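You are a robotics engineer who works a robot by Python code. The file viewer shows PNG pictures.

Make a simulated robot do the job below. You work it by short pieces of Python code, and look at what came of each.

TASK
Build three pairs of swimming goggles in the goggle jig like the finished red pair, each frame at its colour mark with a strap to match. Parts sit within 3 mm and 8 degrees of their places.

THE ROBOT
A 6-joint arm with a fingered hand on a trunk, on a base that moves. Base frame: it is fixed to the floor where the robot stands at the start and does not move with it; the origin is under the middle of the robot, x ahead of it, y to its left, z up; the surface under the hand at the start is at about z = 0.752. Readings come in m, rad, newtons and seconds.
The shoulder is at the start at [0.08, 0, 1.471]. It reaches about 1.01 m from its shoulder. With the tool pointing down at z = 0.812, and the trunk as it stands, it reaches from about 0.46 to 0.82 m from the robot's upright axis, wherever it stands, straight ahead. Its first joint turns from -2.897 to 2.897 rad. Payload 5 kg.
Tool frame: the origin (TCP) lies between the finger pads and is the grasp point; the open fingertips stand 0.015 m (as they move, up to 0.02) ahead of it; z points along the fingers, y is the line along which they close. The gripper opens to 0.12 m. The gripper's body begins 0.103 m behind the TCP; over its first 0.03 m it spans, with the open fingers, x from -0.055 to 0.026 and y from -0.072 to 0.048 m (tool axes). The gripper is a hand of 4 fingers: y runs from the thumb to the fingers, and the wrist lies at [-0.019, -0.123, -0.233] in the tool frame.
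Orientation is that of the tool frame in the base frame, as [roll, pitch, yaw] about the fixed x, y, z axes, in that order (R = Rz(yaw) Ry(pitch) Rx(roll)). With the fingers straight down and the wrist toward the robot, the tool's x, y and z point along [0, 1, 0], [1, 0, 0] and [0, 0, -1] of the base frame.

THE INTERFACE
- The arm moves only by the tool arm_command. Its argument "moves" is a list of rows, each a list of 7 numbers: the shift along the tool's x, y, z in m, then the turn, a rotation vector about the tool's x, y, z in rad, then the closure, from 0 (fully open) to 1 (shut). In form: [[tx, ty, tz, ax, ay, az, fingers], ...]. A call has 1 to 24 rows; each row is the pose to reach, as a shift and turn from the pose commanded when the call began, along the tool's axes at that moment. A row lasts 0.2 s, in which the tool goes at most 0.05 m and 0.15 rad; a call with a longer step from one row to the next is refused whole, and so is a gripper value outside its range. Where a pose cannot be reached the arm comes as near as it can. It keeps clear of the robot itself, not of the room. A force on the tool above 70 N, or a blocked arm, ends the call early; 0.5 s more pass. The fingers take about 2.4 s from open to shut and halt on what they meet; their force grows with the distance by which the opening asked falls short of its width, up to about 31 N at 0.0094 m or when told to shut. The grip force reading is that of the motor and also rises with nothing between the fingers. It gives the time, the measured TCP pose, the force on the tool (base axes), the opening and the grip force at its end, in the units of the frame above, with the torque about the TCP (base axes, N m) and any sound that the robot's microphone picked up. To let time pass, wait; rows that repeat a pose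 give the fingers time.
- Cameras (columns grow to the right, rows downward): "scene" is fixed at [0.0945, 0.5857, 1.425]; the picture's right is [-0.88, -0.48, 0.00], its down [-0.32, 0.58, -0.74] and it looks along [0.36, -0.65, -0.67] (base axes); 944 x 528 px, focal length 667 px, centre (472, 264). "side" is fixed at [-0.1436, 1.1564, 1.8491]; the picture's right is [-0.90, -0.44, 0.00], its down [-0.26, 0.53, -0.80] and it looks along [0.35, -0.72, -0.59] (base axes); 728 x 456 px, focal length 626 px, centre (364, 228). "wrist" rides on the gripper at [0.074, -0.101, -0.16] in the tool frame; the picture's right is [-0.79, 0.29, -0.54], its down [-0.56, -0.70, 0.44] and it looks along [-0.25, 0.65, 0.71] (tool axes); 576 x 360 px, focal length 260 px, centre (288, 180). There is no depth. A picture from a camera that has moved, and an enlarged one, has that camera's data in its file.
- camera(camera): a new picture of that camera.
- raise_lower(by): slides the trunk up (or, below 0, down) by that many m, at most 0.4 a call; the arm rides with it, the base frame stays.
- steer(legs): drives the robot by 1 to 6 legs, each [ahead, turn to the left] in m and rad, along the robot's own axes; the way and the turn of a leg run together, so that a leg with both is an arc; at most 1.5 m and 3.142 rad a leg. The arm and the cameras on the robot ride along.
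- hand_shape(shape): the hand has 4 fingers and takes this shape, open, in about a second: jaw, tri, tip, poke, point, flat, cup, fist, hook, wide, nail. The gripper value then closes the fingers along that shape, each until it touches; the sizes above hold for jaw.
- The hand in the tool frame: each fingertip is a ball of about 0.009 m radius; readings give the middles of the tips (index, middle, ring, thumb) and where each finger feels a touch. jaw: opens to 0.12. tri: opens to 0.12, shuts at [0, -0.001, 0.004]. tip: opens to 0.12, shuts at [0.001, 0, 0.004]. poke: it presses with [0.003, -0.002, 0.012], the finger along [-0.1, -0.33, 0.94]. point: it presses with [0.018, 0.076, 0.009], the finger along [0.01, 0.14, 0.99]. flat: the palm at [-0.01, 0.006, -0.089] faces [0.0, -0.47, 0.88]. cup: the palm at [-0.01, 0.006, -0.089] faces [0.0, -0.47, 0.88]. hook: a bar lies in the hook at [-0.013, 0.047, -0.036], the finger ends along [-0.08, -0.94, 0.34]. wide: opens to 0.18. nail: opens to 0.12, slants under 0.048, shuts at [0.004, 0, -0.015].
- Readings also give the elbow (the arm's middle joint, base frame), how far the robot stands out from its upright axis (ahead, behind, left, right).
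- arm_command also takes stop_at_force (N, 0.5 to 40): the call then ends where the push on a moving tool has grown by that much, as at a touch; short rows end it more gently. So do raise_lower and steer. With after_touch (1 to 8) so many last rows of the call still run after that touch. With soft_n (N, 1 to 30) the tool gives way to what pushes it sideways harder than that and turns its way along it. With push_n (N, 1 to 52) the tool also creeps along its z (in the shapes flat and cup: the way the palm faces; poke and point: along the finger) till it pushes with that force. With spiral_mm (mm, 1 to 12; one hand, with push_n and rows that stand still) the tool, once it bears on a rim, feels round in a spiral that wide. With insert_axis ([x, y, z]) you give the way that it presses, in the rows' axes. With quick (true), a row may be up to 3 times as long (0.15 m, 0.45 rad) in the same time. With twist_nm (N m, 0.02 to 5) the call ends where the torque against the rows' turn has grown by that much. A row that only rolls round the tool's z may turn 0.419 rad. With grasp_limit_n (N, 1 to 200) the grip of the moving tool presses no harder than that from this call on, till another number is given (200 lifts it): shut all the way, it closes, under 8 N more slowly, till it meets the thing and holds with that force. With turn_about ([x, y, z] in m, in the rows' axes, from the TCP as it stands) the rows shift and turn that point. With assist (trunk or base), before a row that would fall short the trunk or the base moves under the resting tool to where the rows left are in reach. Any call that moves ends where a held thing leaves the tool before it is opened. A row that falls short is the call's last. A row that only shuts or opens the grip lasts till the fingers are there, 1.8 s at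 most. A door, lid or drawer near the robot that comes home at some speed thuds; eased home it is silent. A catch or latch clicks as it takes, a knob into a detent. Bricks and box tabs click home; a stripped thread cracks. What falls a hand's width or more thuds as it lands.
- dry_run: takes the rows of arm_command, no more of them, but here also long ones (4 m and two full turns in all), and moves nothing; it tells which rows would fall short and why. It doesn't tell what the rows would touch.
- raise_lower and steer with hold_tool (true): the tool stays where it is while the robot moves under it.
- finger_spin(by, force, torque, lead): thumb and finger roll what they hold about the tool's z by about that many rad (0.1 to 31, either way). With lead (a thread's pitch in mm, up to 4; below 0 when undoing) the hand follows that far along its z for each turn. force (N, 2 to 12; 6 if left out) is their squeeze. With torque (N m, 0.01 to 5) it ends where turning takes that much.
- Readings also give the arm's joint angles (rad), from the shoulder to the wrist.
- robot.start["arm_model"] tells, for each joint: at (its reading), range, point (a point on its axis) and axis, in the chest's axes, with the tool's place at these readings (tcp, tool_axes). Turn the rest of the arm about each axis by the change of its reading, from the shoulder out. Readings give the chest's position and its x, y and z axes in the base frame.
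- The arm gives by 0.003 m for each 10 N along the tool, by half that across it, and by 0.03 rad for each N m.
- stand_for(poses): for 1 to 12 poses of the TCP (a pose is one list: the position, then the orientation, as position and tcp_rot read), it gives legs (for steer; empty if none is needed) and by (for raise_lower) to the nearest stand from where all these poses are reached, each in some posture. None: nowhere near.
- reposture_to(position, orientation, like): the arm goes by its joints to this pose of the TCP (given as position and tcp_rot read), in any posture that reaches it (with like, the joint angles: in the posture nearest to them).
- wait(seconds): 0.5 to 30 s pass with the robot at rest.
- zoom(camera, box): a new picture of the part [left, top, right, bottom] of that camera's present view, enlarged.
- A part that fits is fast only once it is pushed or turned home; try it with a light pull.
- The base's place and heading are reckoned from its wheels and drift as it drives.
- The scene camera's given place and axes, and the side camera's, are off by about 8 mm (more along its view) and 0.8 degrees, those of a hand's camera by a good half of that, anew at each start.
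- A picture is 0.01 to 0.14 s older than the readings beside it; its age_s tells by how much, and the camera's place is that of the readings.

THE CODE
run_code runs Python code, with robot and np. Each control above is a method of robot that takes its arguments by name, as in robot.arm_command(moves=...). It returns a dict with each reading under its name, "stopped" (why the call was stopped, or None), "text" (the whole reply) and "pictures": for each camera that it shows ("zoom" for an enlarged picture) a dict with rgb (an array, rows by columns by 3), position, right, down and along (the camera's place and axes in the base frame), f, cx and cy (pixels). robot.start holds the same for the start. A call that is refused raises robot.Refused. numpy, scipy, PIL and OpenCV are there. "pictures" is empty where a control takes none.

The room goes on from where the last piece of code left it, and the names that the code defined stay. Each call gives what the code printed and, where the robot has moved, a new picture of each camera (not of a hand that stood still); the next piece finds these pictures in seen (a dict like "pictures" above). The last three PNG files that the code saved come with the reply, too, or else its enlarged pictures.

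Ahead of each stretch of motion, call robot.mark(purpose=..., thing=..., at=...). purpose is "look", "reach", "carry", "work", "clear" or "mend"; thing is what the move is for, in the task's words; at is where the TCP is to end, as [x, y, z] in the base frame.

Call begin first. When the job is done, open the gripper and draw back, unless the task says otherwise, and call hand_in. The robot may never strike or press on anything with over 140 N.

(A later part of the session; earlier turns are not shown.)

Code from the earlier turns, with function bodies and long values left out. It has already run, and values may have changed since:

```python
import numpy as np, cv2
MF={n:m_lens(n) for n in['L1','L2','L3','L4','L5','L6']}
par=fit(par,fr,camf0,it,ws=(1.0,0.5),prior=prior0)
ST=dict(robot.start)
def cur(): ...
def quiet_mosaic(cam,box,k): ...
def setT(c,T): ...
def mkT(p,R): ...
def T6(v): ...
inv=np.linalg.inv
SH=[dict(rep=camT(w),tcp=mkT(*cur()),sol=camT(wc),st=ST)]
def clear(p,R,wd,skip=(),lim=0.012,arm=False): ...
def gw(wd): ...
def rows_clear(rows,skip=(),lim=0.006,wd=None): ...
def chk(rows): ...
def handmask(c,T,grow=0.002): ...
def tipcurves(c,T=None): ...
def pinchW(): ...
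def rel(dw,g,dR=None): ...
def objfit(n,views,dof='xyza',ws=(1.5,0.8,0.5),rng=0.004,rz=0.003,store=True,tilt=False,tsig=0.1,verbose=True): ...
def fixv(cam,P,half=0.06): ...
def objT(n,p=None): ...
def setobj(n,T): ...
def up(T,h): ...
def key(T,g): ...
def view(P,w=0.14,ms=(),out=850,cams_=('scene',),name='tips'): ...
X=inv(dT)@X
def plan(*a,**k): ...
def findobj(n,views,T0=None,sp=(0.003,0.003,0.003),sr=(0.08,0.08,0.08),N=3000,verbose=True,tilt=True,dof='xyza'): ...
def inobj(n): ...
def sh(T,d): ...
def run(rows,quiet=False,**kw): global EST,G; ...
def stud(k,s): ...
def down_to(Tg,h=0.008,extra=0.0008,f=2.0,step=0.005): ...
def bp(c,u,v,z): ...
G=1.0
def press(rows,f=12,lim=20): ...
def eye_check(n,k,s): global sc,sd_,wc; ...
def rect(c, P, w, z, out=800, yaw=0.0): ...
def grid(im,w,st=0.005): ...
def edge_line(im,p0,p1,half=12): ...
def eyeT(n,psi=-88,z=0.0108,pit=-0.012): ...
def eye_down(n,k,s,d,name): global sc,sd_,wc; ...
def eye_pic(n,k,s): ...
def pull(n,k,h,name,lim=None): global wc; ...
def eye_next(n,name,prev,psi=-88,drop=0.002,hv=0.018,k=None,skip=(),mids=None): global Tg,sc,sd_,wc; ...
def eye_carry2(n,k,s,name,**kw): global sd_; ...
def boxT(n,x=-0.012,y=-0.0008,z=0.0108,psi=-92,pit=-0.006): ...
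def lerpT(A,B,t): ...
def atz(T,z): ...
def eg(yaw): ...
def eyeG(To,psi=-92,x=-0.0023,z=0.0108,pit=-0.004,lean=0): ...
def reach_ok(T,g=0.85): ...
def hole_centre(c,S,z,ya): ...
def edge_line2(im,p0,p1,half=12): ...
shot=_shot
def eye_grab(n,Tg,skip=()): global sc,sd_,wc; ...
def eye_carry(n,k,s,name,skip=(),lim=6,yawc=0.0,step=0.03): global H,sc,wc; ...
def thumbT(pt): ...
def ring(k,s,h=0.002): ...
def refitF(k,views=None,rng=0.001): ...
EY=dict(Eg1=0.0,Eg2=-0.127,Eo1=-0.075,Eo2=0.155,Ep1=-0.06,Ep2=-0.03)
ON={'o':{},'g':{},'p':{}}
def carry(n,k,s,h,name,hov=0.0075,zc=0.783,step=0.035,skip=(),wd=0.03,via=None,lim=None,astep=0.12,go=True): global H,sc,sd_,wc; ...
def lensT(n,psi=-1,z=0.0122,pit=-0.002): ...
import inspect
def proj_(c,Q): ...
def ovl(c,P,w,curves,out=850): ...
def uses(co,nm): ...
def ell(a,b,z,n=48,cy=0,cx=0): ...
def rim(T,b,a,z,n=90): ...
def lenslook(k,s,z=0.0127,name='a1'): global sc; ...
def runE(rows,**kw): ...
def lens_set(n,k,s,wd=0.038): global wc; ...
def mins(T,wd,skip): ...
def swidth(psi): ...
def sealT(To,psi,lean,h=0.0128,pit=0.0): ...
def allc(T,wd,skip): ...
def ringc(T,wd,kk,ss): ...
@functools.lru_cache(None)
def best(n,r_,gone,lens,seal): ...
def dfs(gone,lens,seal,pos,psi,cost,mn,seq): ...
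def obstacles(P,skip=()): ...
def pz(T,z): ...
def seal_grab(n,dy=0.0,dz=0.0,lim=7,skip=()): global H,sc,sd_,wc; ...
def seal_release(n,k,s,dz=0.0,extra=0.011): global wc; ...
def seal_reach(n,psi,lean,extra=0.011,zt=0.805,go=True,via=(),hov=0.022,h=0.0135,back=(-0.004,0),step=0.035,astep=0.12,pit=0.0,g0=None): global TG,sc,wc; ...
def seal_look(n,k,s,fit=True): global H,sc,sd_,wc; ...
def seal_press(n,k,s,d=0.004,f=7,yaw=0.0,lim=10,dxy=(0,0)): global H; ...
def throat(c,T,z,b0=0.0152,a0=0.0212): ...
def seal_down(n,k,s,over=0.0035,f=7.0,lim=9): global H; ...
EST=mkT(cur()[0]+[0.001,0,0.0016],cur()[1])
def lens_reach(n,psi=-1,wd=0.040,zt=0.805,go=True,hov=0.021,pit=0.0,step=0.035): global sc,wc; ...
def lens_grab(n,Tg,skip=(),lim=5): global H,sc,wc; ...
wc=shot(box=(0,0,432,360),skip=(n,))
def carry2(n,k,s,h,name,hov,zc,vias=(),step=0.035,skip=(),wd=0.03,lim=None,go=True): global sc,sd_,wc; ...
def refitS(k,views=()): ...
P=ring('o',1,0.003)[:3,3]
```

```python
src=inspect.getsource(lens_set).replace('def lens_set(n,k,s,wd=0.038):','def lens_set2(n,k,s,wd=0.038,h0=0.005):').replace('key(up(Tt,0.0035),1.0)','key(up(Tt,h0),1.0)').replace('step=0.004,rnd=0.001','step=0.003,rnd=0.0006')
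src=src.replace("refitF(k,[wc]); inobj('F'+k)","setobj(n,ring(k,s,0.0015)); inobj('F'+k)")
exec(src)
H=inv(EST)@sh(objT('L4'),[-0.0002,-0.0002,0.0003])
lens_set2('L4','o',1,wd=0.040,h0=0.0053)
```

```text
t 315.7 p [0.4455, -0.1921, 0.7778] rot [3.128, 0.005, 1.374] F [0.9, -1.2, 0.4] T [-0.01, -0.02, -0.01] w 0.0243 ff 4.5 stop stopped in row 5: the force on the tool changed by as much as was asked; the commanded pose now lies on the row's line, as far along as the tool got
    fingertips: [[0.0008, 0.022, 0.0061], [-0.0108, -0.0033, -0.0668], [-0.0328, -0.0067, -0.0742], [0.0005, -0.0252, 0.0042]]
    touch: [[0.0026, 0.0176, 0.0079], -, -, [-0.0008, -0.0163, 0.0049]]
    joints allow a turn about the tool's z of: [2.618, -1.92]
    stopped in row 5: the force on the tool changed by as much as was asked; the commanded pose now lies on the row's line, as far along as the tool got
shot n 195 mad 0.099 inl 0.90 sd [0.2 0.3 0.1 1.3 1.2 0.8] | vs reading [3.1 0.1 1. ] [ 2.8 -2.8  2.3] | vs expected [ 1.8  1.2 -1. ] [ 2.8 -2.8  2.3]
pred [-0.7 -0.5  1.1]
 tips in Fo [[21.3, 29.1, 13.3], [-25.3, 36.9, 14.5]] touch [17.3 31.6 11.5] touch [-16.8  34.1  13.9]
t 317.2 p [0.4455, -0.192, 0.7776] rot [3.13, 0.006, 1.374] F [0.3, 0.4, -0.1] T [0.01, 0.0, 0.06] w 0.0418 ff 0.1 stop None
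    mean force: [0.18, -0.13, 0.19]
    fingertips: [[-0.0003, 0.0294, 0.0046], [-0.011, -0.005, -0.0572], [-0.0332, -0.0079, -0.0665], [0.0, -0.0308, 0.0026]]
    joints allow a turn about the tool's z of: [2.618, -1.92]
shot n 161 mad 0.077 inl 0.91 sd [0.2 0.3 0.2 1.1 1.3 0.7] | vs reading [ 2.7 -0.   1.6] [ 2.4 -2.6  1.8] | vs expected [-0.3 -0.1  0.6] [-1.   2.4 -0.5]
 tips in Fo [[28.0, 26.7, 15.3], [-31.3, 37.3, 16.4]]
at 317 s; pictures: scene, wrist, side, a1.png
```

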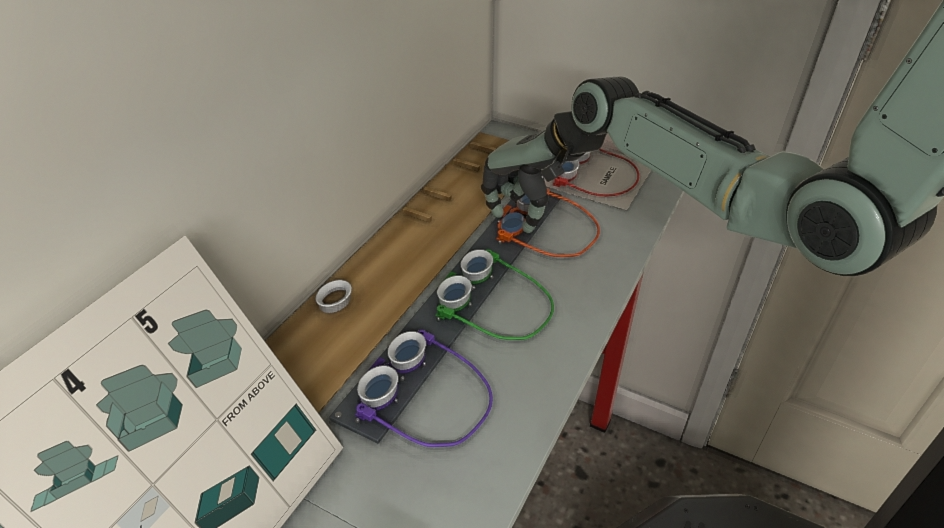

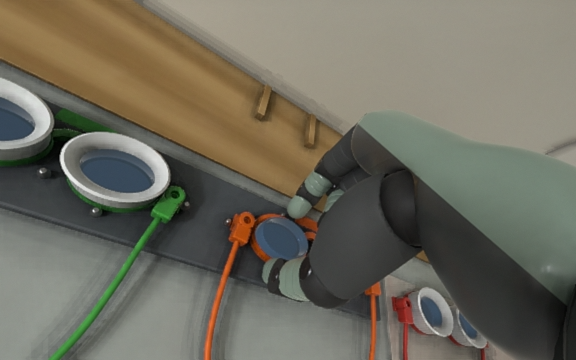

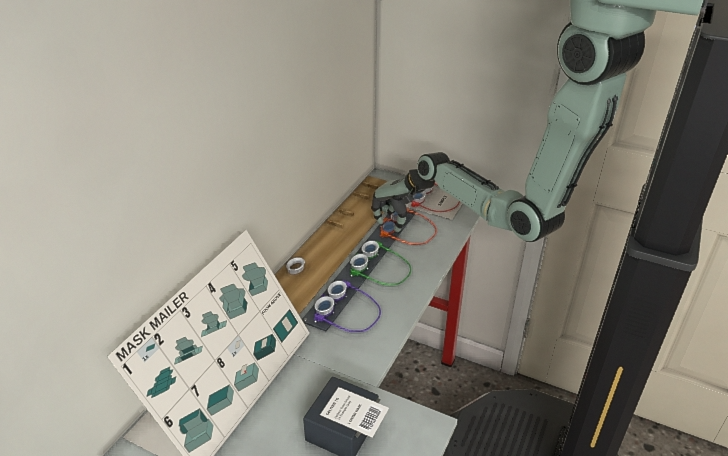

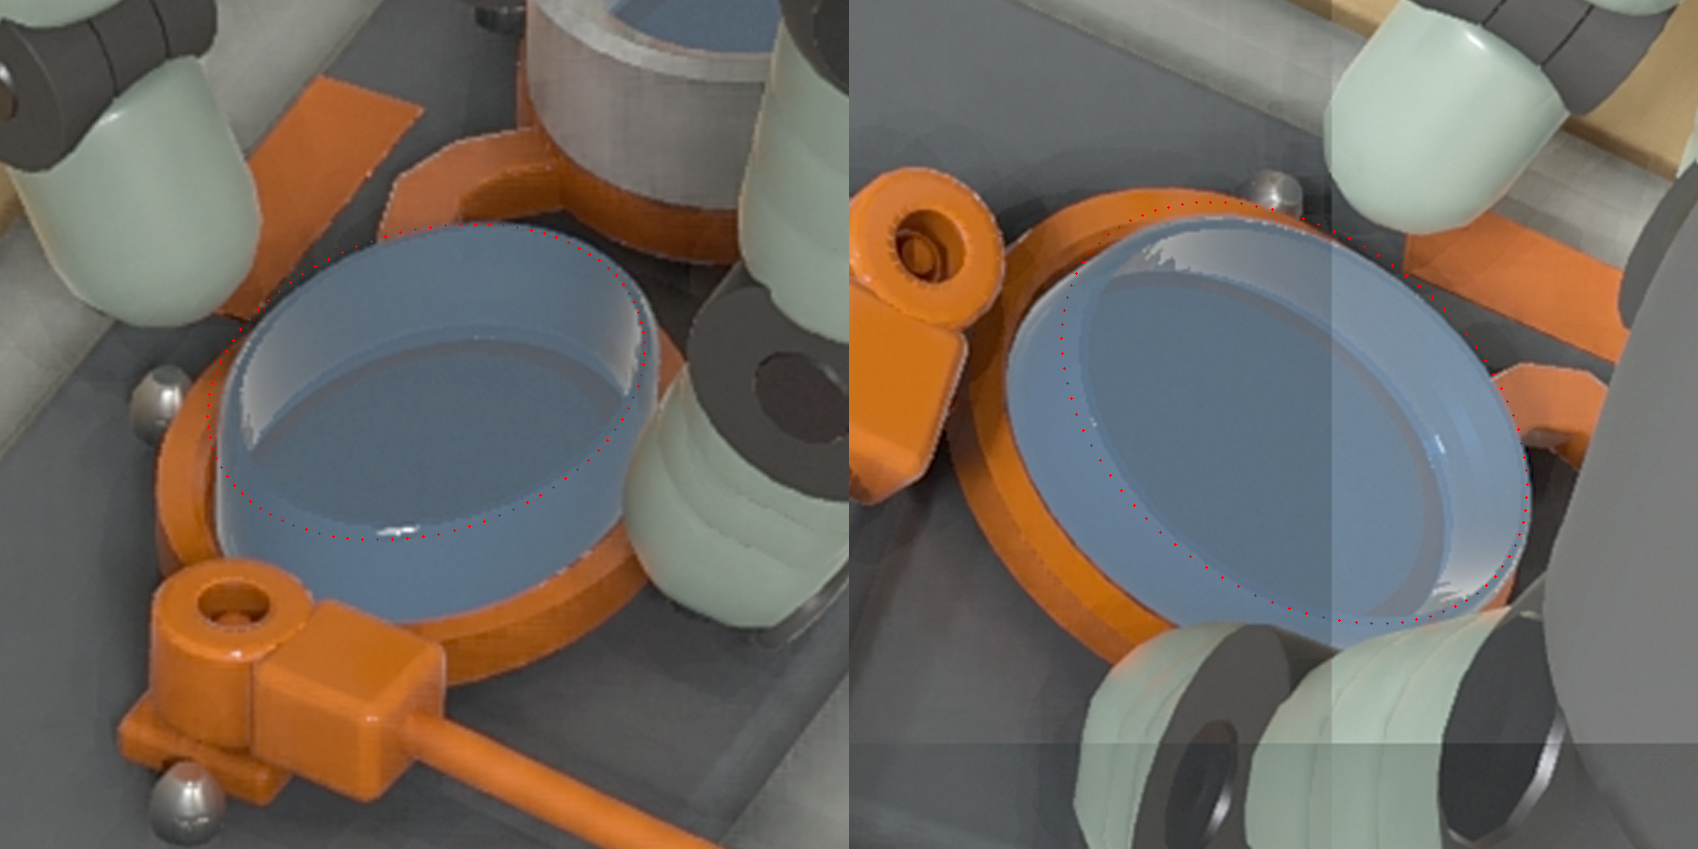

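```python
for q in ((-40,28),(-42,26),(-42,28),(-44,26),(-42,30),(50,-43),(53,-42),(55,-40),(55,-43),(57,-43),(55,-46)):
    Tg=sealT(objT('S3'),*q,0.0138); a=clear(Tg[:3,3],Tg[:3,:3],swidth(q[0])+0.0105,skip=('S3',),lim=0.012)
    Tp=sealT(ring('o',1,0.0057),q[0]-2*np.sign(q[0]),q[1],0.012); print(q,a,'| place',clear(Tp[:3,3],Tp[:3,:3],swidth(q[0])+0.0105,skip=('L4',),lim=0.010))
```

```text
(-40, 28) surf/nail:0.7 wall/idx:3.0 | place surf/nail:5.5 S5/rng:5.7 Fo/idx:6.4 Eo1/thb:6.7
(-42, 26) surf/nail:0.7 wall/idx:3.7 | place surf/nail:5.5 Eo1/thb:5.5 Fo/idx:5.7 S5/rng:7.6
(-42, 28) surf/nail:0.7 wall/idx:4.1 | place surf/nail:5.5 Eo1/thb:5.5 S5/rng:5.7 Fo/idx:5.7
(-44, 26) surf/nail:0.7 wall/idx:4.9 | place Eo1/thb:4.4 Fo/idx:5.0 surf/nail:5.5 S5/rng:7.6
(-42, 30) surf/nail:0.7 wall/idx:4.5 | place S5/rng:3.7 Eo1/thb:5.5 surf/nail:5.5 Fo/idx:5.7
(50, -43) surf/nail:1.6 wall/nail:4.7 | place surf/nail:6.4 pins/thb:6.8 Fo/thb:7.8 S5/nail:8.1 Eo1/idx:9.8
(53, -42) surf/nail:1.6 wall/nail:5.7 | place pins/thb:5.8 surf/nail:6.3 S5/nail:6.6 Fo/thb:7.8 Eo1/idx:8.6
(55, -40) surf/nail:1.5 wall/rng:5.7 | place pins/thb:5.2 S5/thb:5.4 surf/nail:6.2 Fo/thb:7.8 Eo1/idx:7.9 L6/nail:9.0
(55, -43) surf/nail:1.6 wall/nail:6.4 | place pins/thb:5.2 S5/thb:5.4 surf/nail:6.4 Eo1/idx:7.5 Fo/thb:7.8 L6/nail:8.9
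(57, -43) surf/nail:1.6 wall/nail:7.2 | place S5/nail:4.1 pins/thb:4.7 surf/nail:6.4 Eo1/idx:6.7 L6/nail:7.6 Fo/thb:7.8
(55, -46) surf/nail:1.8 wall/nail:6.2 | place S5/nail:5.0 pins/thb:5.3 surf/nail:6.5 Eo1/idx:7.2 Fo/thb:7.9 L6/nail:8.9
at 317 s; pictures: none, as the robot has not moved
```

```python
_shot=shot
def shot(box=(0,0,576,360),k=4,skip=(),**kw):
    hid=tuple('F'+c for c in 'ogp' if sum(n[0]=='S' for n in ON[c])==2)+tuple(n for c in 'ogp' for n in ON[c] if n[0]=='L')
    return _shot(box=box,k=k,skip=tuple(skip)+hid,**kw)
n='S3'; Tg=sealT(objT(n),-43,27,0.0135); Th=sh(up(Tg,0.022),[-0.005,0,0]); g=gw(swidth(-43)+0.0103)
keys=[key(pz(EST,0.797),G),key(pz(lerpT(EST,Th,0.07),0.805),G),key(pz(lerpT(EST,Th,0.93),0.80),g),key(Th,g)]
rows=plan(keys,step=0.04,astep=0.12,rnd=0.005); ok=chk(rows); print(len(rows),ok); rows_clear(rows,lim=0.007)
if ok:
    TG=(-43,27,0.0135,0.0)
    robot.mark(purpose='reach',thing='seal',at=[float(v) for v in Tg[:3,3]])
    r=run(rows); EST=mkT(cur()[0]+[0.0012,-0.0003,0.0017],cur()[1])
    wc=shot(box=(0,0,576,360),rng=0.003,rz=0.002); inobj(n)
    P=objT(n)[:3,3]; view(P,0.13,[MF[n]]+tipcurves(wc),cams_=(fixv('scene',P,0.08),))
```

```text
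10 True
t 319.7 p [0.5917, 0.0769, 0.7934] rot [-3.139, -0.469, 0.771] F [0.6, 1.7, 0.4] T [0.02, 0.03, 0.01] w 0.0534 ff 0.0 stop None
    fingertips: [[-0.0003, 0.0364, 0.0051], [-0.0113, -0.0034, -0.0552], [-0.0332, -0.0076, -0.0653], [0.0001, -0.0365, 0.0033]]
    joints allow a turn about the tool's z of: [1.571, -0.524]
shot n 57 mad 0.018 inl 0.98 sd [0.4 0.4 0.3 2.  1.4 0.8] | vs reading [1.2 0.5 2.1] [ 0.2 -0.3 -1.6] | vs expected [-0.   0.8  0.4] [ 0.2 -0.3 -1.6]
 tips in S3 [[20.8, -24.7, 35.4], [-32.8, 24.8, 37.3]]
at 320 s; pictures: scene, wrist, side, tips.png
```

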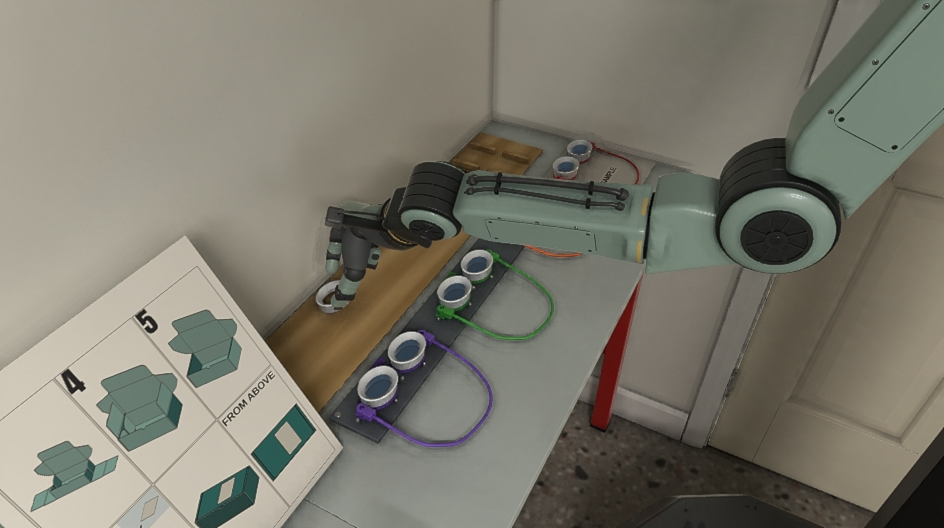

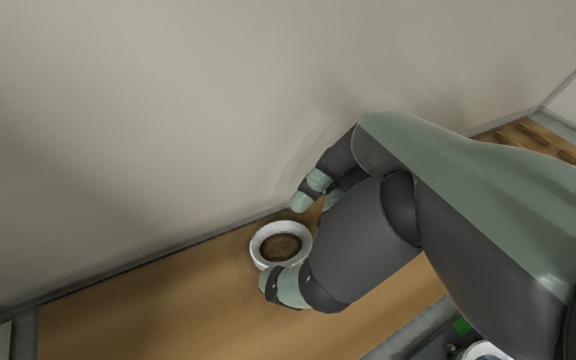

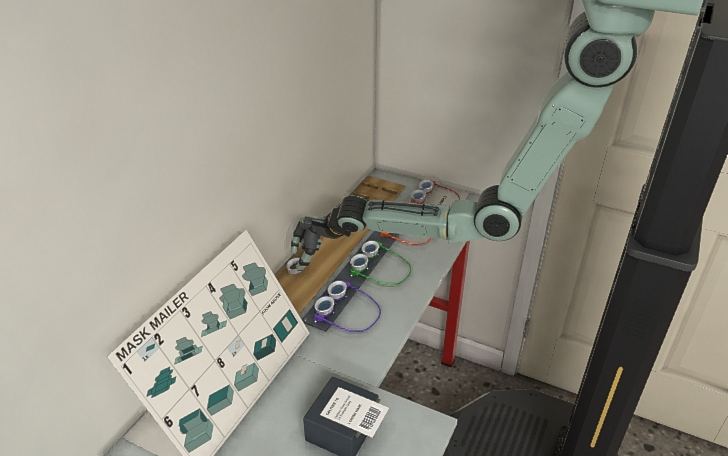

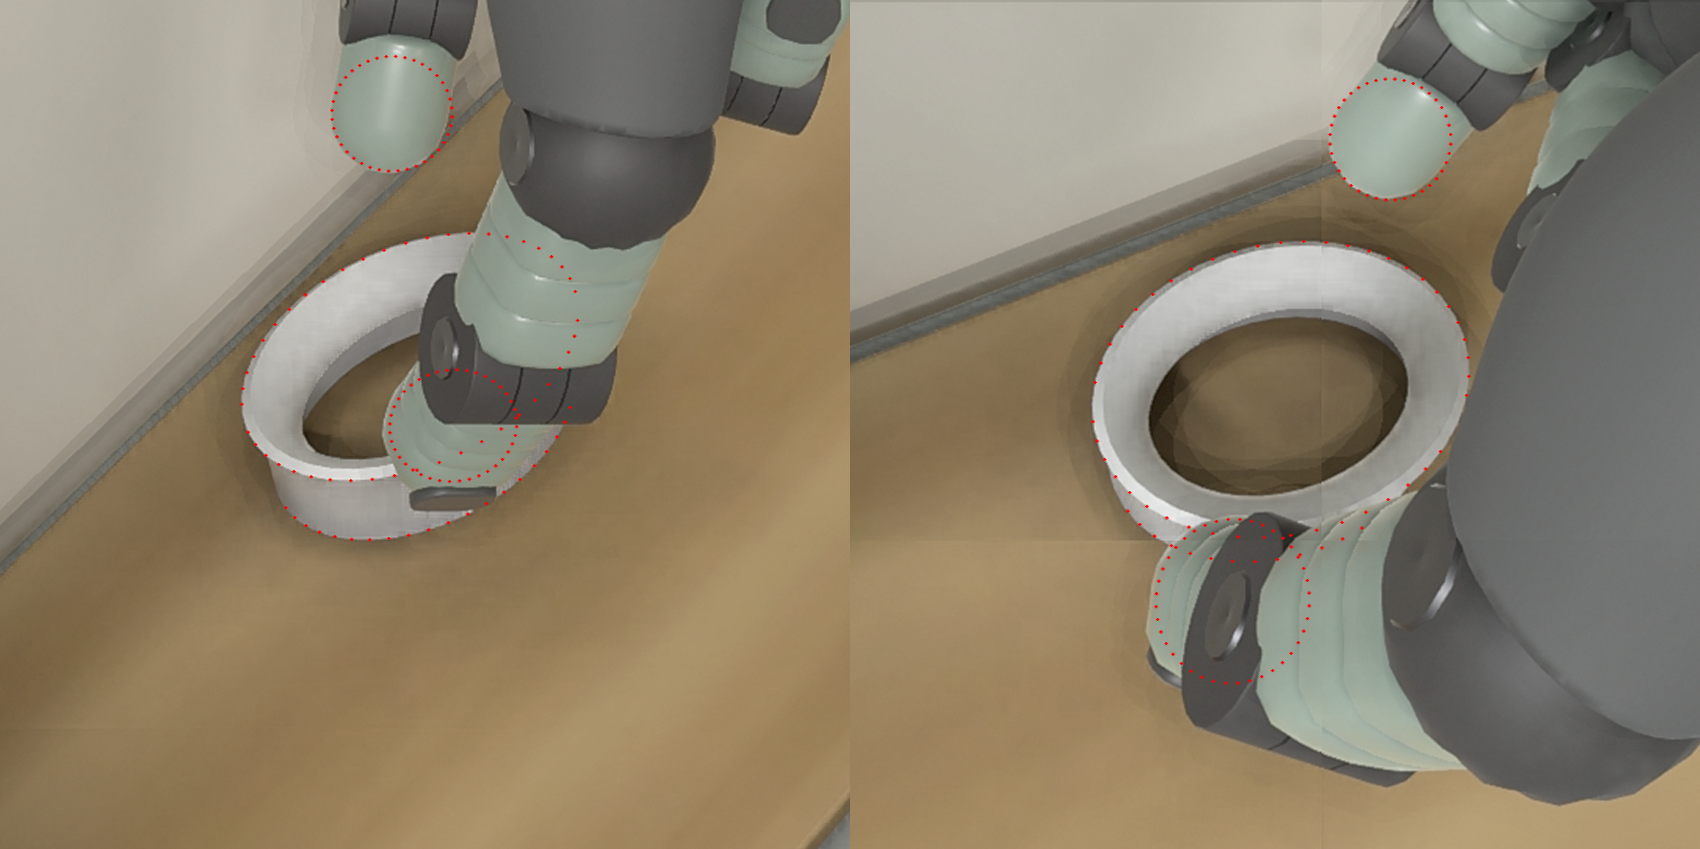

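```python
n='S3'; Tg=sh(sealT(objT(n),*TG),[-0.0004,0.0002,-0.0002])
r=down_to(Tg,h=0.0135,extra=0.0,f=2.5,step=0.006)
wc=shot(box=(144,0,576,360),rng=0.002,rz=0.002); inobj(n)
v=inv(objT(n))@np.r_[pinchW(),1]; print('pinch',np.round(v[:3]*1000,1))
if np.hypot(v[0],v[1])<0.0022 and v[2]<0.0152:
    r=runE([rel([0,0,0],1.0)],grasp_limit_n=7)
    w=quiet_mosaic('wrist',(144,0,432,360),4); wc=setT(w,EST@X); wc['isw']=True; wc['mask']=handmask(wc,EST)
    sc=fixv('scene',objT(n)[:3,3],0.07)
    objfit(n,[wc,sc],rng=0.002,rz=0,ws=(0.8,0.5),dof='xya'); inobj(n); H=inv(EST)@objT(n)
P=objT(n)[:3,3]; view(P,0.1,[MF[n]]+tipcurves(wc),cams_=(fixv('scene',P,0.07),))
```

```text
t 321.7 p [0.5976, 0.077, 0.7699] rot [-3.139, -0.469, 0.772] F [0.1, 1.3, -0.2] T [-0.04, 0.01, -0.01] w 0.0536 ff 0.1 stop stopped in row 6: the force on the tool changed by as much as was asked; the commanded pose now lies on the row's line, as far along as the tool got
    fingertips: [[-0.0003, 0.0364, 0.0051], [-0.0113, -0.0034, -0.0552], [-0.0332, -0.0076, -0.0653], [0.0003, -0.0382, 0.0027]]
    touch: [-, -, -, [-0.0064, -0.0398, 0.0139]]
    joints allow a turn about the tool's z of: [1.396, -0.349]
    stopped in row 6: the force on the tool changed by as much as was asked; the commanded pose now lies on the row's line, as far along as the tool got
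shot n 35 mad 0.020 inl 1.00 sd [0.4 0.4 0.3 2.1 1.7 1.2] | vs reading [ 1.1 -0.2  1.9] [-0.5  0.4 -0.8] | vs expected [-0.1 -0.8 -0.2] [-0.5  0.4 -0.8]
 tips in S3 [[26.7, -25.0, 11.7], [-28.2, 25.4, 14.3]] touch [-30.1  25.9   1.3]
pinch [ 0.2 -0.1 13.1]
t 322.4 p [0.5976, 0.077, 0.77] rot [-3.139, -0.469, 0.772] F [0.6, -0.8, 0.1] T [0.01, -0.01, -0.01] w 0.0427 ff 2.7 stop None
    mean force: [-0.42, 0.12, 0.66]
    fingertips: [[-0.0001, 0.0297, 0.0062], [-0.0113, -0.0034, -0.0552], [-0.0332, -0.0076, -0.0653], [-0.0004, -0.0325, 0.0035]]
    touch: [[-0.003, 0.0244, 0.0073], -, -, [0.0, -0.0267, 0.0068]]
    joints allow a turn about the tool's z of: [1.396, -0.349]
S3 n 46 mad 0.035 inl 1.00 x=0.6005(+0.4,sd0.1) y=0.0781(-0.3,sd0.0) a=-0.0568(-8.3,sd9.3)
 tips in S3 [[22.0, -19.5, 10.9], [-24.9, 21.4, 13.4]] touch [ 16.7 -17.5   8.7] touch [-19.3  18.8  10.6]
at 322 s; pictures: scene, wrist, side, tips.png
```

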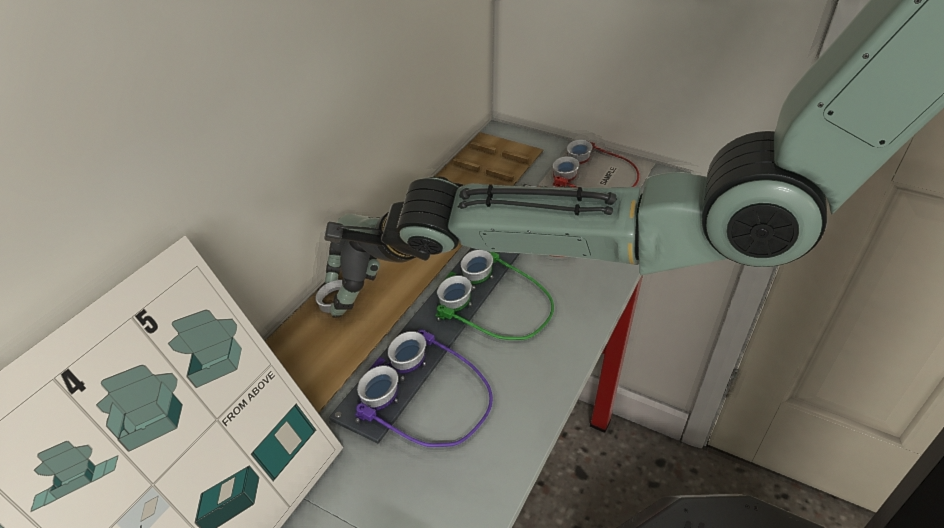

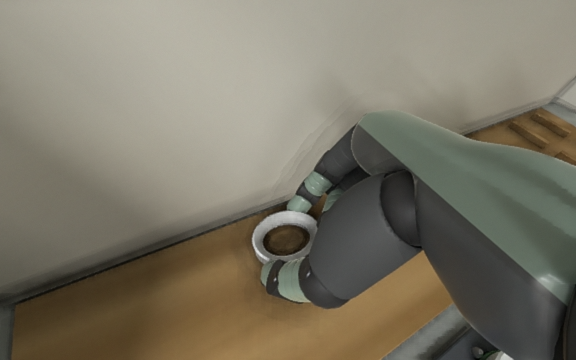

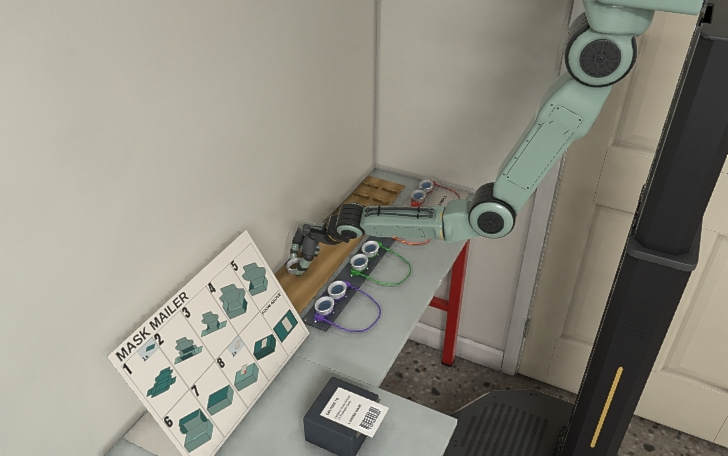

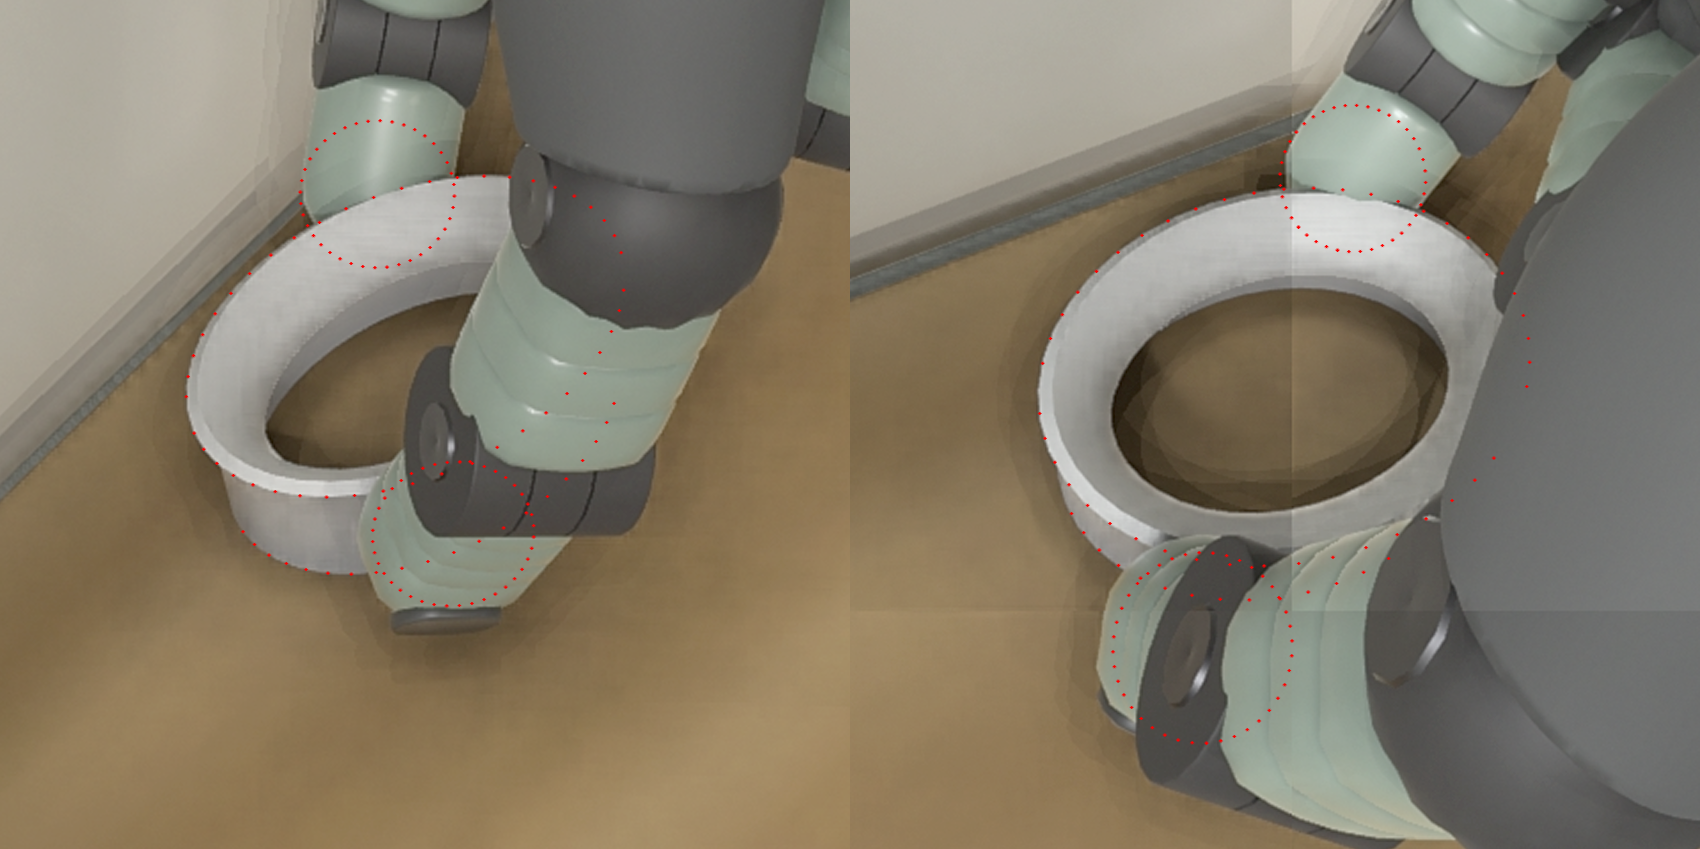

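```python
robot.mark(purpose='reach',thing='seal',at=[float(v) for v in EST[:3,3]])
r=runE([rel([0,0,0.0003],1.0)]*2,grasp_limit_n=7)
print(ST['finger_force'],ST['gripper_width'],ST['contact_force'],ST['touch'],ST['fingertips'])
P=objT('S3')[:3,3]; print(P)
```

```text
t 323.3 p [0.5971, 0.0775, 0.7718] rot [-3.139, -0.469, 0.772] F [-0.5, 0.5, -0.2] T [0.0, -0.01, 0.01] w 0.0401 ff 3.4 stop None
    fingertips: [[0.0002, 0.0291, 0.0057], [-0.0107, -0.0043, -0.0631], [-0.0327, -0.0082, -0.0734], [0.0001, -0.0305, 0.0044]]
    touch: [[-0.0012, 0.0217, 0.0045], -, -, [0.0017, -0.023, 0.0043]]
    joints allow a turn about the tool's z of: [1.396, -0.349]
3.4 0.0401 [-0.5, 0.5, -0.2] [[-0.0012, 0.0217, 0.0045], None, None, [0.0017, -0.023, 0.0043]] [[0.0002, 0.0291, 0.0057], [-0.0107, -0.0043, -0.0631], [-0.0327, -0.0082, -0.0734], [0.0001, -0.0305, 0.0044]]
[0.60048829 0.07813537 0.75533782]
at 323 s; pictures: scene, wrist, side
```

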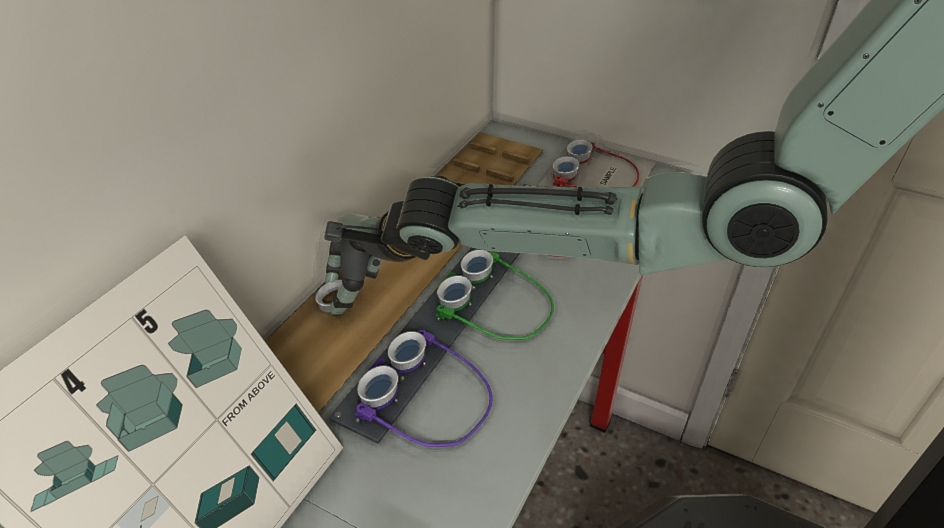

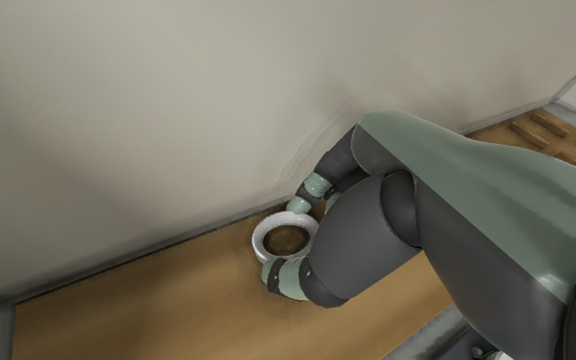

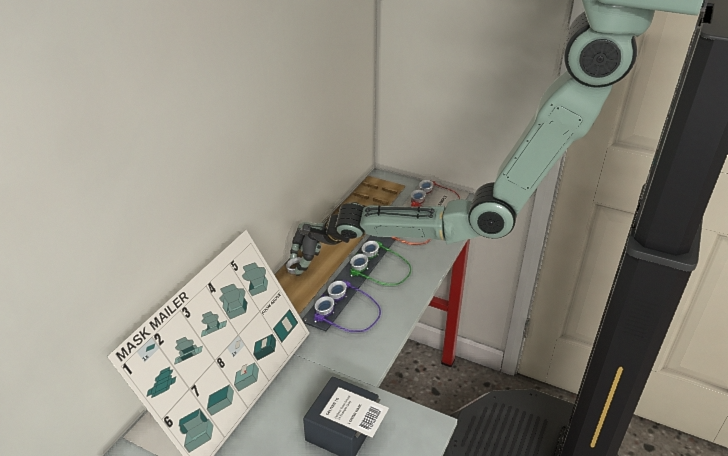

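```python
wc=shot(box=(0,0,432,360),skip=('S3',))
P=objT('S3')[:3,3]; sc=fixv('scene',P,0.06); sd_=fixv('side',P,0.06)
findobj('S3',[wc,sc,sd_],sp=(0.002,0.002,0.001),sr=(0.06,0.06,0.1)); inobj('S3')
view(objT('S3')[:3,3],0.09,[MF['S3']]+tipcurves(wc),cams_=(sc,))
print(swidth(TG[0]))
```

```text
Traceback (most recent call last):
  File "code221", line 5, in shot
    return _shot(box=box,k=k,skip=tuple(skip)+hid,**kw)
  File "code28", line 26, in shot
    wc,pp,d=relocate(w,T0@X,names,rng,rz)
            ~~~~~~~~^^^^^^^^^^^^^^^^^^^^^
  File "code26", line 29, in relocate
    b=setT(w,T0); fimg(b); S=gridsh(rng,rz); sc_=escore(b,sum([MF[n](par) for n in names],[]),S); d=S[sc_.argmax()]
                                                 ~~~~~~^^^^^^^^^^^^^^^^^^^^^^^^^^^^^^^^^^^^^^^^^
  File "code26", line 16, in escore
    P=np.vstack(P);T=np.vstack(T); uv=pj(c,P); H,W=c['rgb'].shape[:2]
ValueError: need at least one array to concatenate
at 323 s; pictures: 3271_zoom.png, 3272_zoom.png, 3273_zoom.png
```

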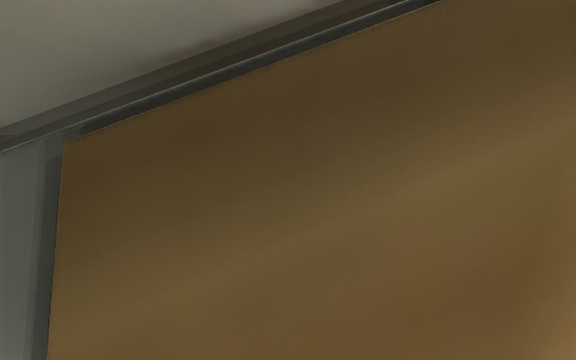

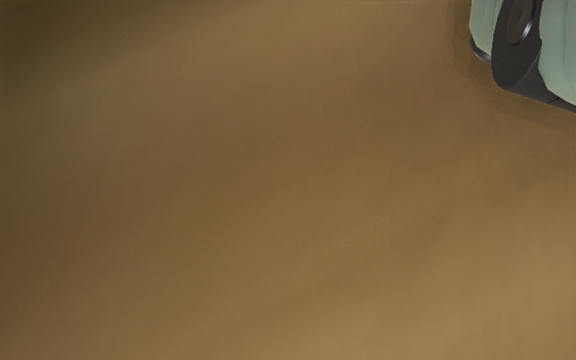

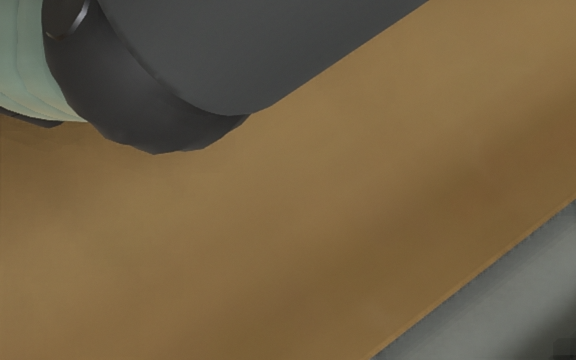

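```python
w=quiet_mosaic('wrist',(216,144,360,324),4); w=setT(w,EST@X); w['isw']=True; w['mask']=handmask(w,EST); wc=w
P=objT('S3')[:3,3]; sc=fixv('scene',P,0.06); sd_=fixv('side',P,0.06)
findobj('S3',[wc,sc,sd_],sp=(0.002,0.002,0.001),sr=(0.06,0.06,0.1)); inobj('S3')
view(objT('S3')[:3,3],0.09,[MF['S3']]+tipcurves(wc),cams_=(sc,))
print(swidth(TG[0]))
```

```text
S3 n 74 mad 0.045 inl 0.99 pos [0.6    0.0786 0.7567] yaw -0.061 tilt -0.005 0.004 | moved [-0.5  0.5  1.4] sd [ 0.1  0.1  0.1 14.9  2.6  7.1]
 tips in S3 [[21.6, -19.1, 11.9], [-23.0, 20.5, 13.3]] touch [ 14.9 -15.4  12.4] touch [-16.5  16.5  14. ]
0.04475503478453324
at 323 s; pictures: tips.png
```

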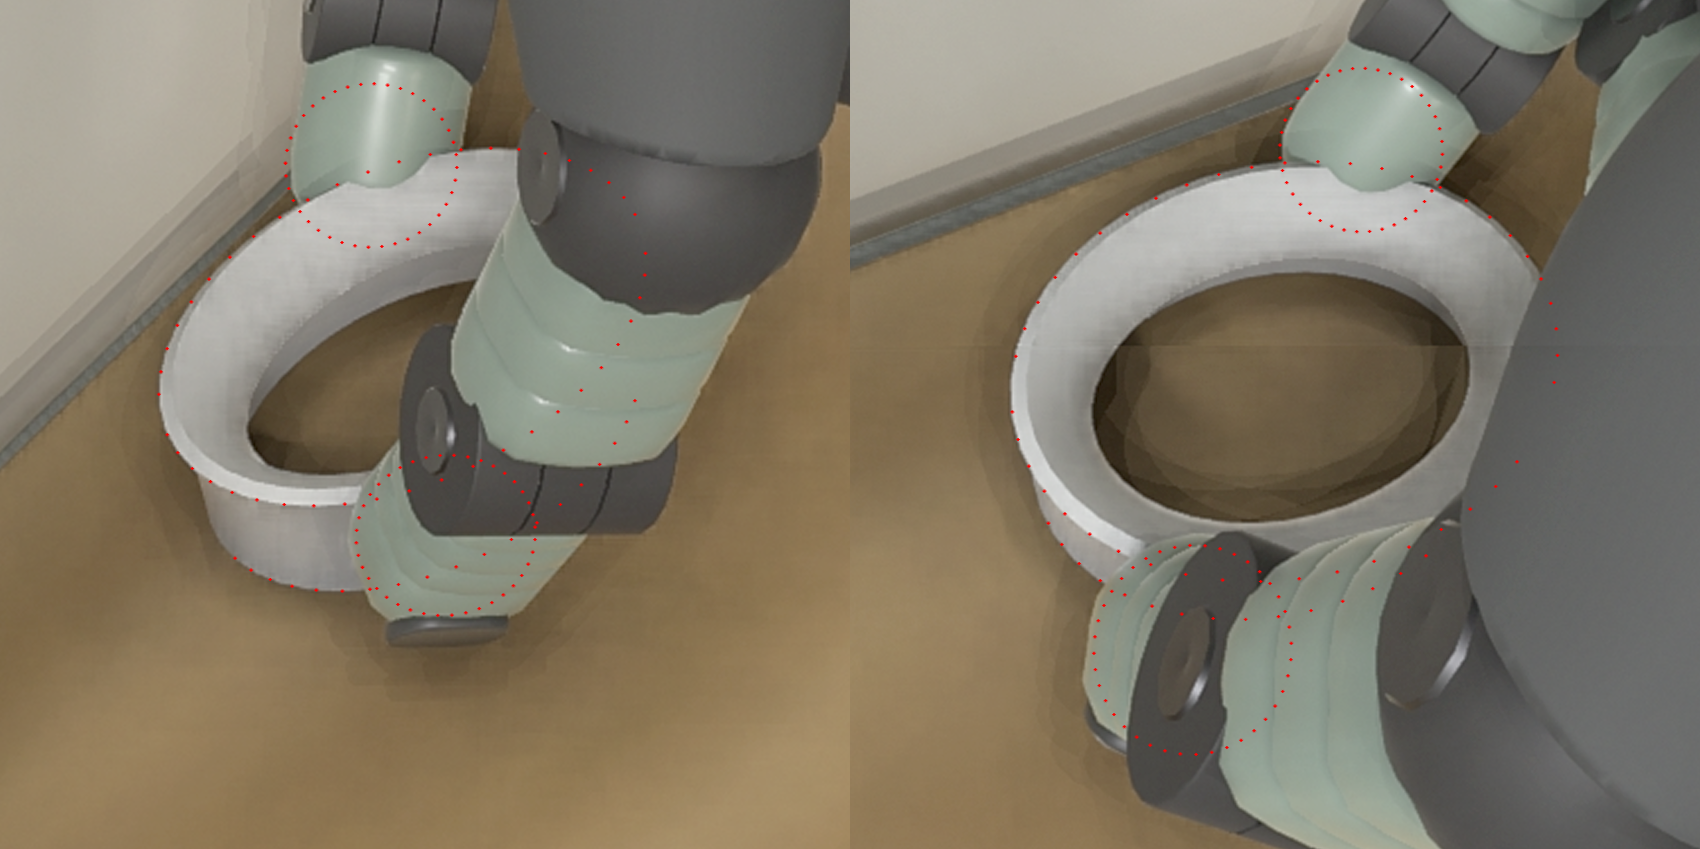

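```python
for s_ in SH[-42:]:
    s=s_['st']; print(s['t'],s['position'],'w',s['gripper_width'],'ff',s['finger_force'],[t for t in (s.get('touch') or []) if t], np.array(s['fingertips'])[[0,3]].tolist())
```

```text
238.8 [0.5376, -0.2074, 0.7915] w 0.0497 ff 0.1 [] [[0.0002, 0.0338, 0.0047], [-0.0001, -0.0361, 0.0027]]
241.5 [0.5399, -0.2073, 0.7717] w 0.0376 ff 7.0 [[0.0014, 0.0221, 0.0045], [0.0011, -0.0214, 0.0044]] [[0.0002, 0.0292, 0.0047], [-0.0004, -0.0296, 0.004]]
243.8 [0.4445, -0.002, 0.7924] w 0.0389 ff 6.9 [[0.0023, 0.0214, 0.0047], [0.0011, -0.0223, 0.0044]] [[-0.0001, 0.0285, 0.0047], [-0.0004, -0.0296, 0.004]]
245.4 [0.4452, -0.0026, 0.7827] w 0.0396 ff 7.3 [[0.0019, 0.0224, 0.0055], [0.0006, -0.0218, 0.0036]] [[-0.0001, 0.0285, 0.0047], [-0.0004, -0.0296, 0.004]]
246.3 [0.444, -0.0015, 0.7844] w 0.0425 ff 6.6 [[0.0029, 0.0234, 0.0043], [0.001, -0.0219, 0.0029]] [[0.0, 0.0287, 0.0032], [0.0, -0.0293, 0.0031]]
248.2 [0.4457, -0.0026, 0.781] w 0.0511 ff 0.1 [] [[0.0003, 0.0351, 0.0057], [-0.001, -0.0358, 0.0035]]
251.4 [0.5938, -0.0602, 0.7917] w 0.0572 ff 0.1 [] [[0.0001, 0.0383, 0.0043], [0.0002, -0.0394, 0.004]]
254.0 [0.597, -0.0599, 0.7717] w 0.0455 ff 7.2 [[-0.0018, 0.024, 0.0035], [0.0042, -0.0249, 0.004]] [[-0.0002, 0.0294, 0.0042], [0.0005, -0.0314, 0.0027]]
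256.5 [0.4437, -0.2582, 0.794] w 0.0419 ff 7.4 [[-0.0024, 0.024, 0.0042], [0.0034, -0.024, 0.0044]] [[-0.0001, 0.0298, 0.0058], [-0.0008, -0.0319, 0.004]]
257.7 [0.4454, -0.2583, 0.7819] w 0.0419 ff 7.4 [[-0.0018, 0.024, 0.0035], [0.003, -0.0237, 0.0054]] [[-0.0001, 0.0298, 0.0058], [-0.0008, -0.0319, 0.004]]
258.5 [0.4445, -0.2583, 0.7808] w 0.0408 ff 10.5 [[-0.001, 0.0229, 0.0041], [0.0033, -0.0251, 0.0047]] [[0.0002, 0.0281, 0.0055], [0.0016, -0.0322, 0.0029]]
260.3 [0.4442, -0.2585, 0.7811] w 0.0577 ff 0.1 [] [[0.0, 0.0374, 0.0048], [0.0004, -0.0392, 0.0037]]
263.3 [0.5925, 0.148, 0.7933] w 0.0566 ff 0.0 [] [[0.0001, 0.0367, 0.0046], [0.0004, -0.0392, 0.0037]]
265.9 [0.5974, 0.1446, 0.7704] w 0.046 ff 6.7 [[-0.0022, 0.0234, 0.0027], [0.003, -0.0255, 0.0054]] [[0.0013, 0.03, 0.0038], [0.0009, -0.0329, 0.0037]]
268.2 [0.442, 0.1213, 0.7916] w 0.0447 ff 7.2 [[-0.0023, 0.0244, 0.0033], [0.0028, -0.0249, 0.0052]] [[0.0006, 0.0302, 0.0039], [0.0006, -0.0321, 0.0044]]
269.6 [0.446, 0.1212, 0.7802] w 0.0422 ff 8.6 [[-0.0013, 0.0231, 0.0039], [0.003, -0.0247, 0.0045]] [[0.0005, 0.0293, 0.0049], [0.0, -0.0327, 0.0028]]
271.5 [0.4449, 0.12, 0.7772] w 0.0583 ff 0.0 [] [[-0.0011, 0.0378, 0.0053], [0.0008, -0.0393, 0.0041]]
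273.5 [0.5817, 0.2192, 0.7925] w 0.0535 ff 0.0 [] [[0.0011, 0.0363, 0.0049], [0.0002, -0.0362, 0.0033]]
273.5 [0.5817, 0.2192, 0.7925] w 0.0535 ff 0.0 [] [[0.0011, 0.0363, 0.0049], [0.0002, -0.0362, 0.0033]]
275.2 [0.5874, 0.2158, 0.7699] w 0.0535 ff 0.2 [] [[0.0011, 0.0363, 0.0049], [0.0002, -0.0362, 0.0033]]
278.3 [0.4456, 0.1856, 0.7906] w 0.0399 ff 6.4 [[-0.0006, 0.0211, 0.0039], [0.0017, -0.0235, 0.0041]] [[0.0002, 0.0281, 0.0049], [-0.0001, -0.0304, 0.0037]]
279.7 [0.4465, 0.1872, 0.7796] w 0.0385 ff 8.6 [[0.0005, 0.0216, 0.0051], [0.0014, -0.0227, 0.0043]] [[0.0002, 0.0281, 0.0049], [0.001, -0.0308, 0.0044]]
281.6 [0.4463, 0.1872, 0.78] w 0.0547 ff 0.1 [] [[0.0005, 0.037, 0.0048], [-0.0003, -0.0374, 0.0038]]
283.5 [0.5445, 0.1415, 0.7928] w 0.0403 ff 0.1 [] [[0.0005, 0.0295, 0.0053], [-0.0001, -0.0296, 0.003]]
286.7 [0.5439, 0.1415, 0.7708] w 0.0292 ff 4.5 [[0.0013, 0.0156, 0.0054], [0.0022, -0.0221, 0.0092]] [[0.002, 0.0223, 0.0041], [0.0, -0.025, 0.0034]]
289.2 [0.5441, 0.1418, 0.7706] w 0.0316 ff 5.1 [[0.0024, 0.0194, 0.0092], [0.0004, -0.0157, 0.0058]] [[0.0014, 0.0246, 0.0041], [0.0003, -0.0239, 0.0031]]
291.5 [0.445, -0.0678, 0.7833] w 0.0309 ff 4.4 [[0.0006, 0.0172, 0.0045], [-0.0003, -0.0159, 0.005]] [[0.0014, 0.0246, 0.0041], [0.0003, -0.0239, 0.0031]]
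293.0 [0.4452, -0.066, 0.7792] w 0.0308 ff 5.1 [[0.0011, 0.0189, 0.0074], [0.0002, -0.0148, 0.0053]] [[0.0004, 0.025, 0.005], [0.0002, -0.0224, 0.0033]]
294.5 [0.4453, -0.066, 0.7793] w 0.0405 ff 0.0 [] [[-0.0002, 0.0287, 0.0055], [0.0004, -0.0284, 0.003]]
296.9 [0.5924, 0.0086, 0.7926] w 0.0559 ff 0.0 [] [[-0.0001, 0.0376, 0.0048], [0.0003, -0.0375, 0.0029]]
299.8 [0.5983, 0.0073, 0.7698] w 0.0425 ff 6.6 [[-0.0007, 0.0231, 0.0038], [0.0024, -0.0256, 0.0069]] [[0.0007, 0.0298, 0.0049], [0.0014, -0.0331, 0.0043]]
301.9 [0.4451, -0.0707, 0.791] w 0.0424 ff 6.8 [[-0.0018, 0.0229, 0.004], [0.0019, -0.0246, 0.0049]] [[0.0008, 0.0291, 0.0047], [0.0014, -0.0331, 0.0043]]
303.4 [0.4445, -0.0686, 0.7799] w 0.0427 ff 8.8 [[-0.0022, 0.0232, 0.004], [0.0011, -0.025, 0.0036]] [[-0.0001, 0.0291, 0.0037], [-0.0002, -0.0318, 0.0028]]
304.3 [0.4442, -0.0692, 0.7793] w 0.0425 ff 9.8 [[-0.0011, 0.0223, 0.0048], [0.0039, -0.0251, 0.0039]] [[0.0007, 0.029, 0.0051], [0.0005, -0.0331, 0.0038]]
306.2 [0.4439, -0.069, 0.7798] w 0.0588 ff 0.1 [] [[-0.0001, 0.0376, 0.0048], [0.0, -0.0397, 0.0047]]
308.7 [0.5417, 0.0065, 0.7892] w 0.0403 ff 0.1 [] [[0.0002, 0.0293, 0.0048], [-0.0001, -0.0289, 0.0033]]
311.8 [0.5431, 0.0058, 0.77] w 0.0267 ff 5.2 [[0.0032, 0.0192, 0.0086], [0.0012, -0.0204, 0.007]] [[0.0003, 0.022, 0.0048], [0.0001, -0.0263, 0.0042]]
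313.9 [0.4507, -0.1917, 0.781] w 0.0244 ff 4.5 [[0.0014, 0.0149, 0.0064], [-0.0003, -0.0185, 0.0051]] [[0.0003, 0.022, 0.0048], [0.0005, -0.0252, 0.0042]]
315.7 [0.4455, -0.1921, 0.7778] w 0.0243 ff 4.5 [[0.0026, 0.0176, 0.0079], [-0.0008, -0.0163, 0.0049]] [[0.0008, 0.022, 0.0061], [0.0005, -0.0252, 0.0042]]
317.2 [0.4455, -0.192, 0.7776] w 0.0418 ff 0.1 [] [[-0.0003, 0.0294, 0.0046], [0.0, -0.0308, 0.0026]]
319.7 [0.5917, 0.0769, 0.7934] w 0.0534 ff 0.0 [] [[-0.0003, 0.0364, 0.0051], [0.0001, -0.0365, 0.0033]]
321.7 [0.5976, 0.077, 0.7699] w 0.0536 ff 0.1 [[-0.0064, -0.0398, 0.0139]] [[-0.0003, 0.0364, 0.0051], [0.0003, -0.0382, 0.0027]]
at 323 s; pictures: none, as the robot has not moved
```

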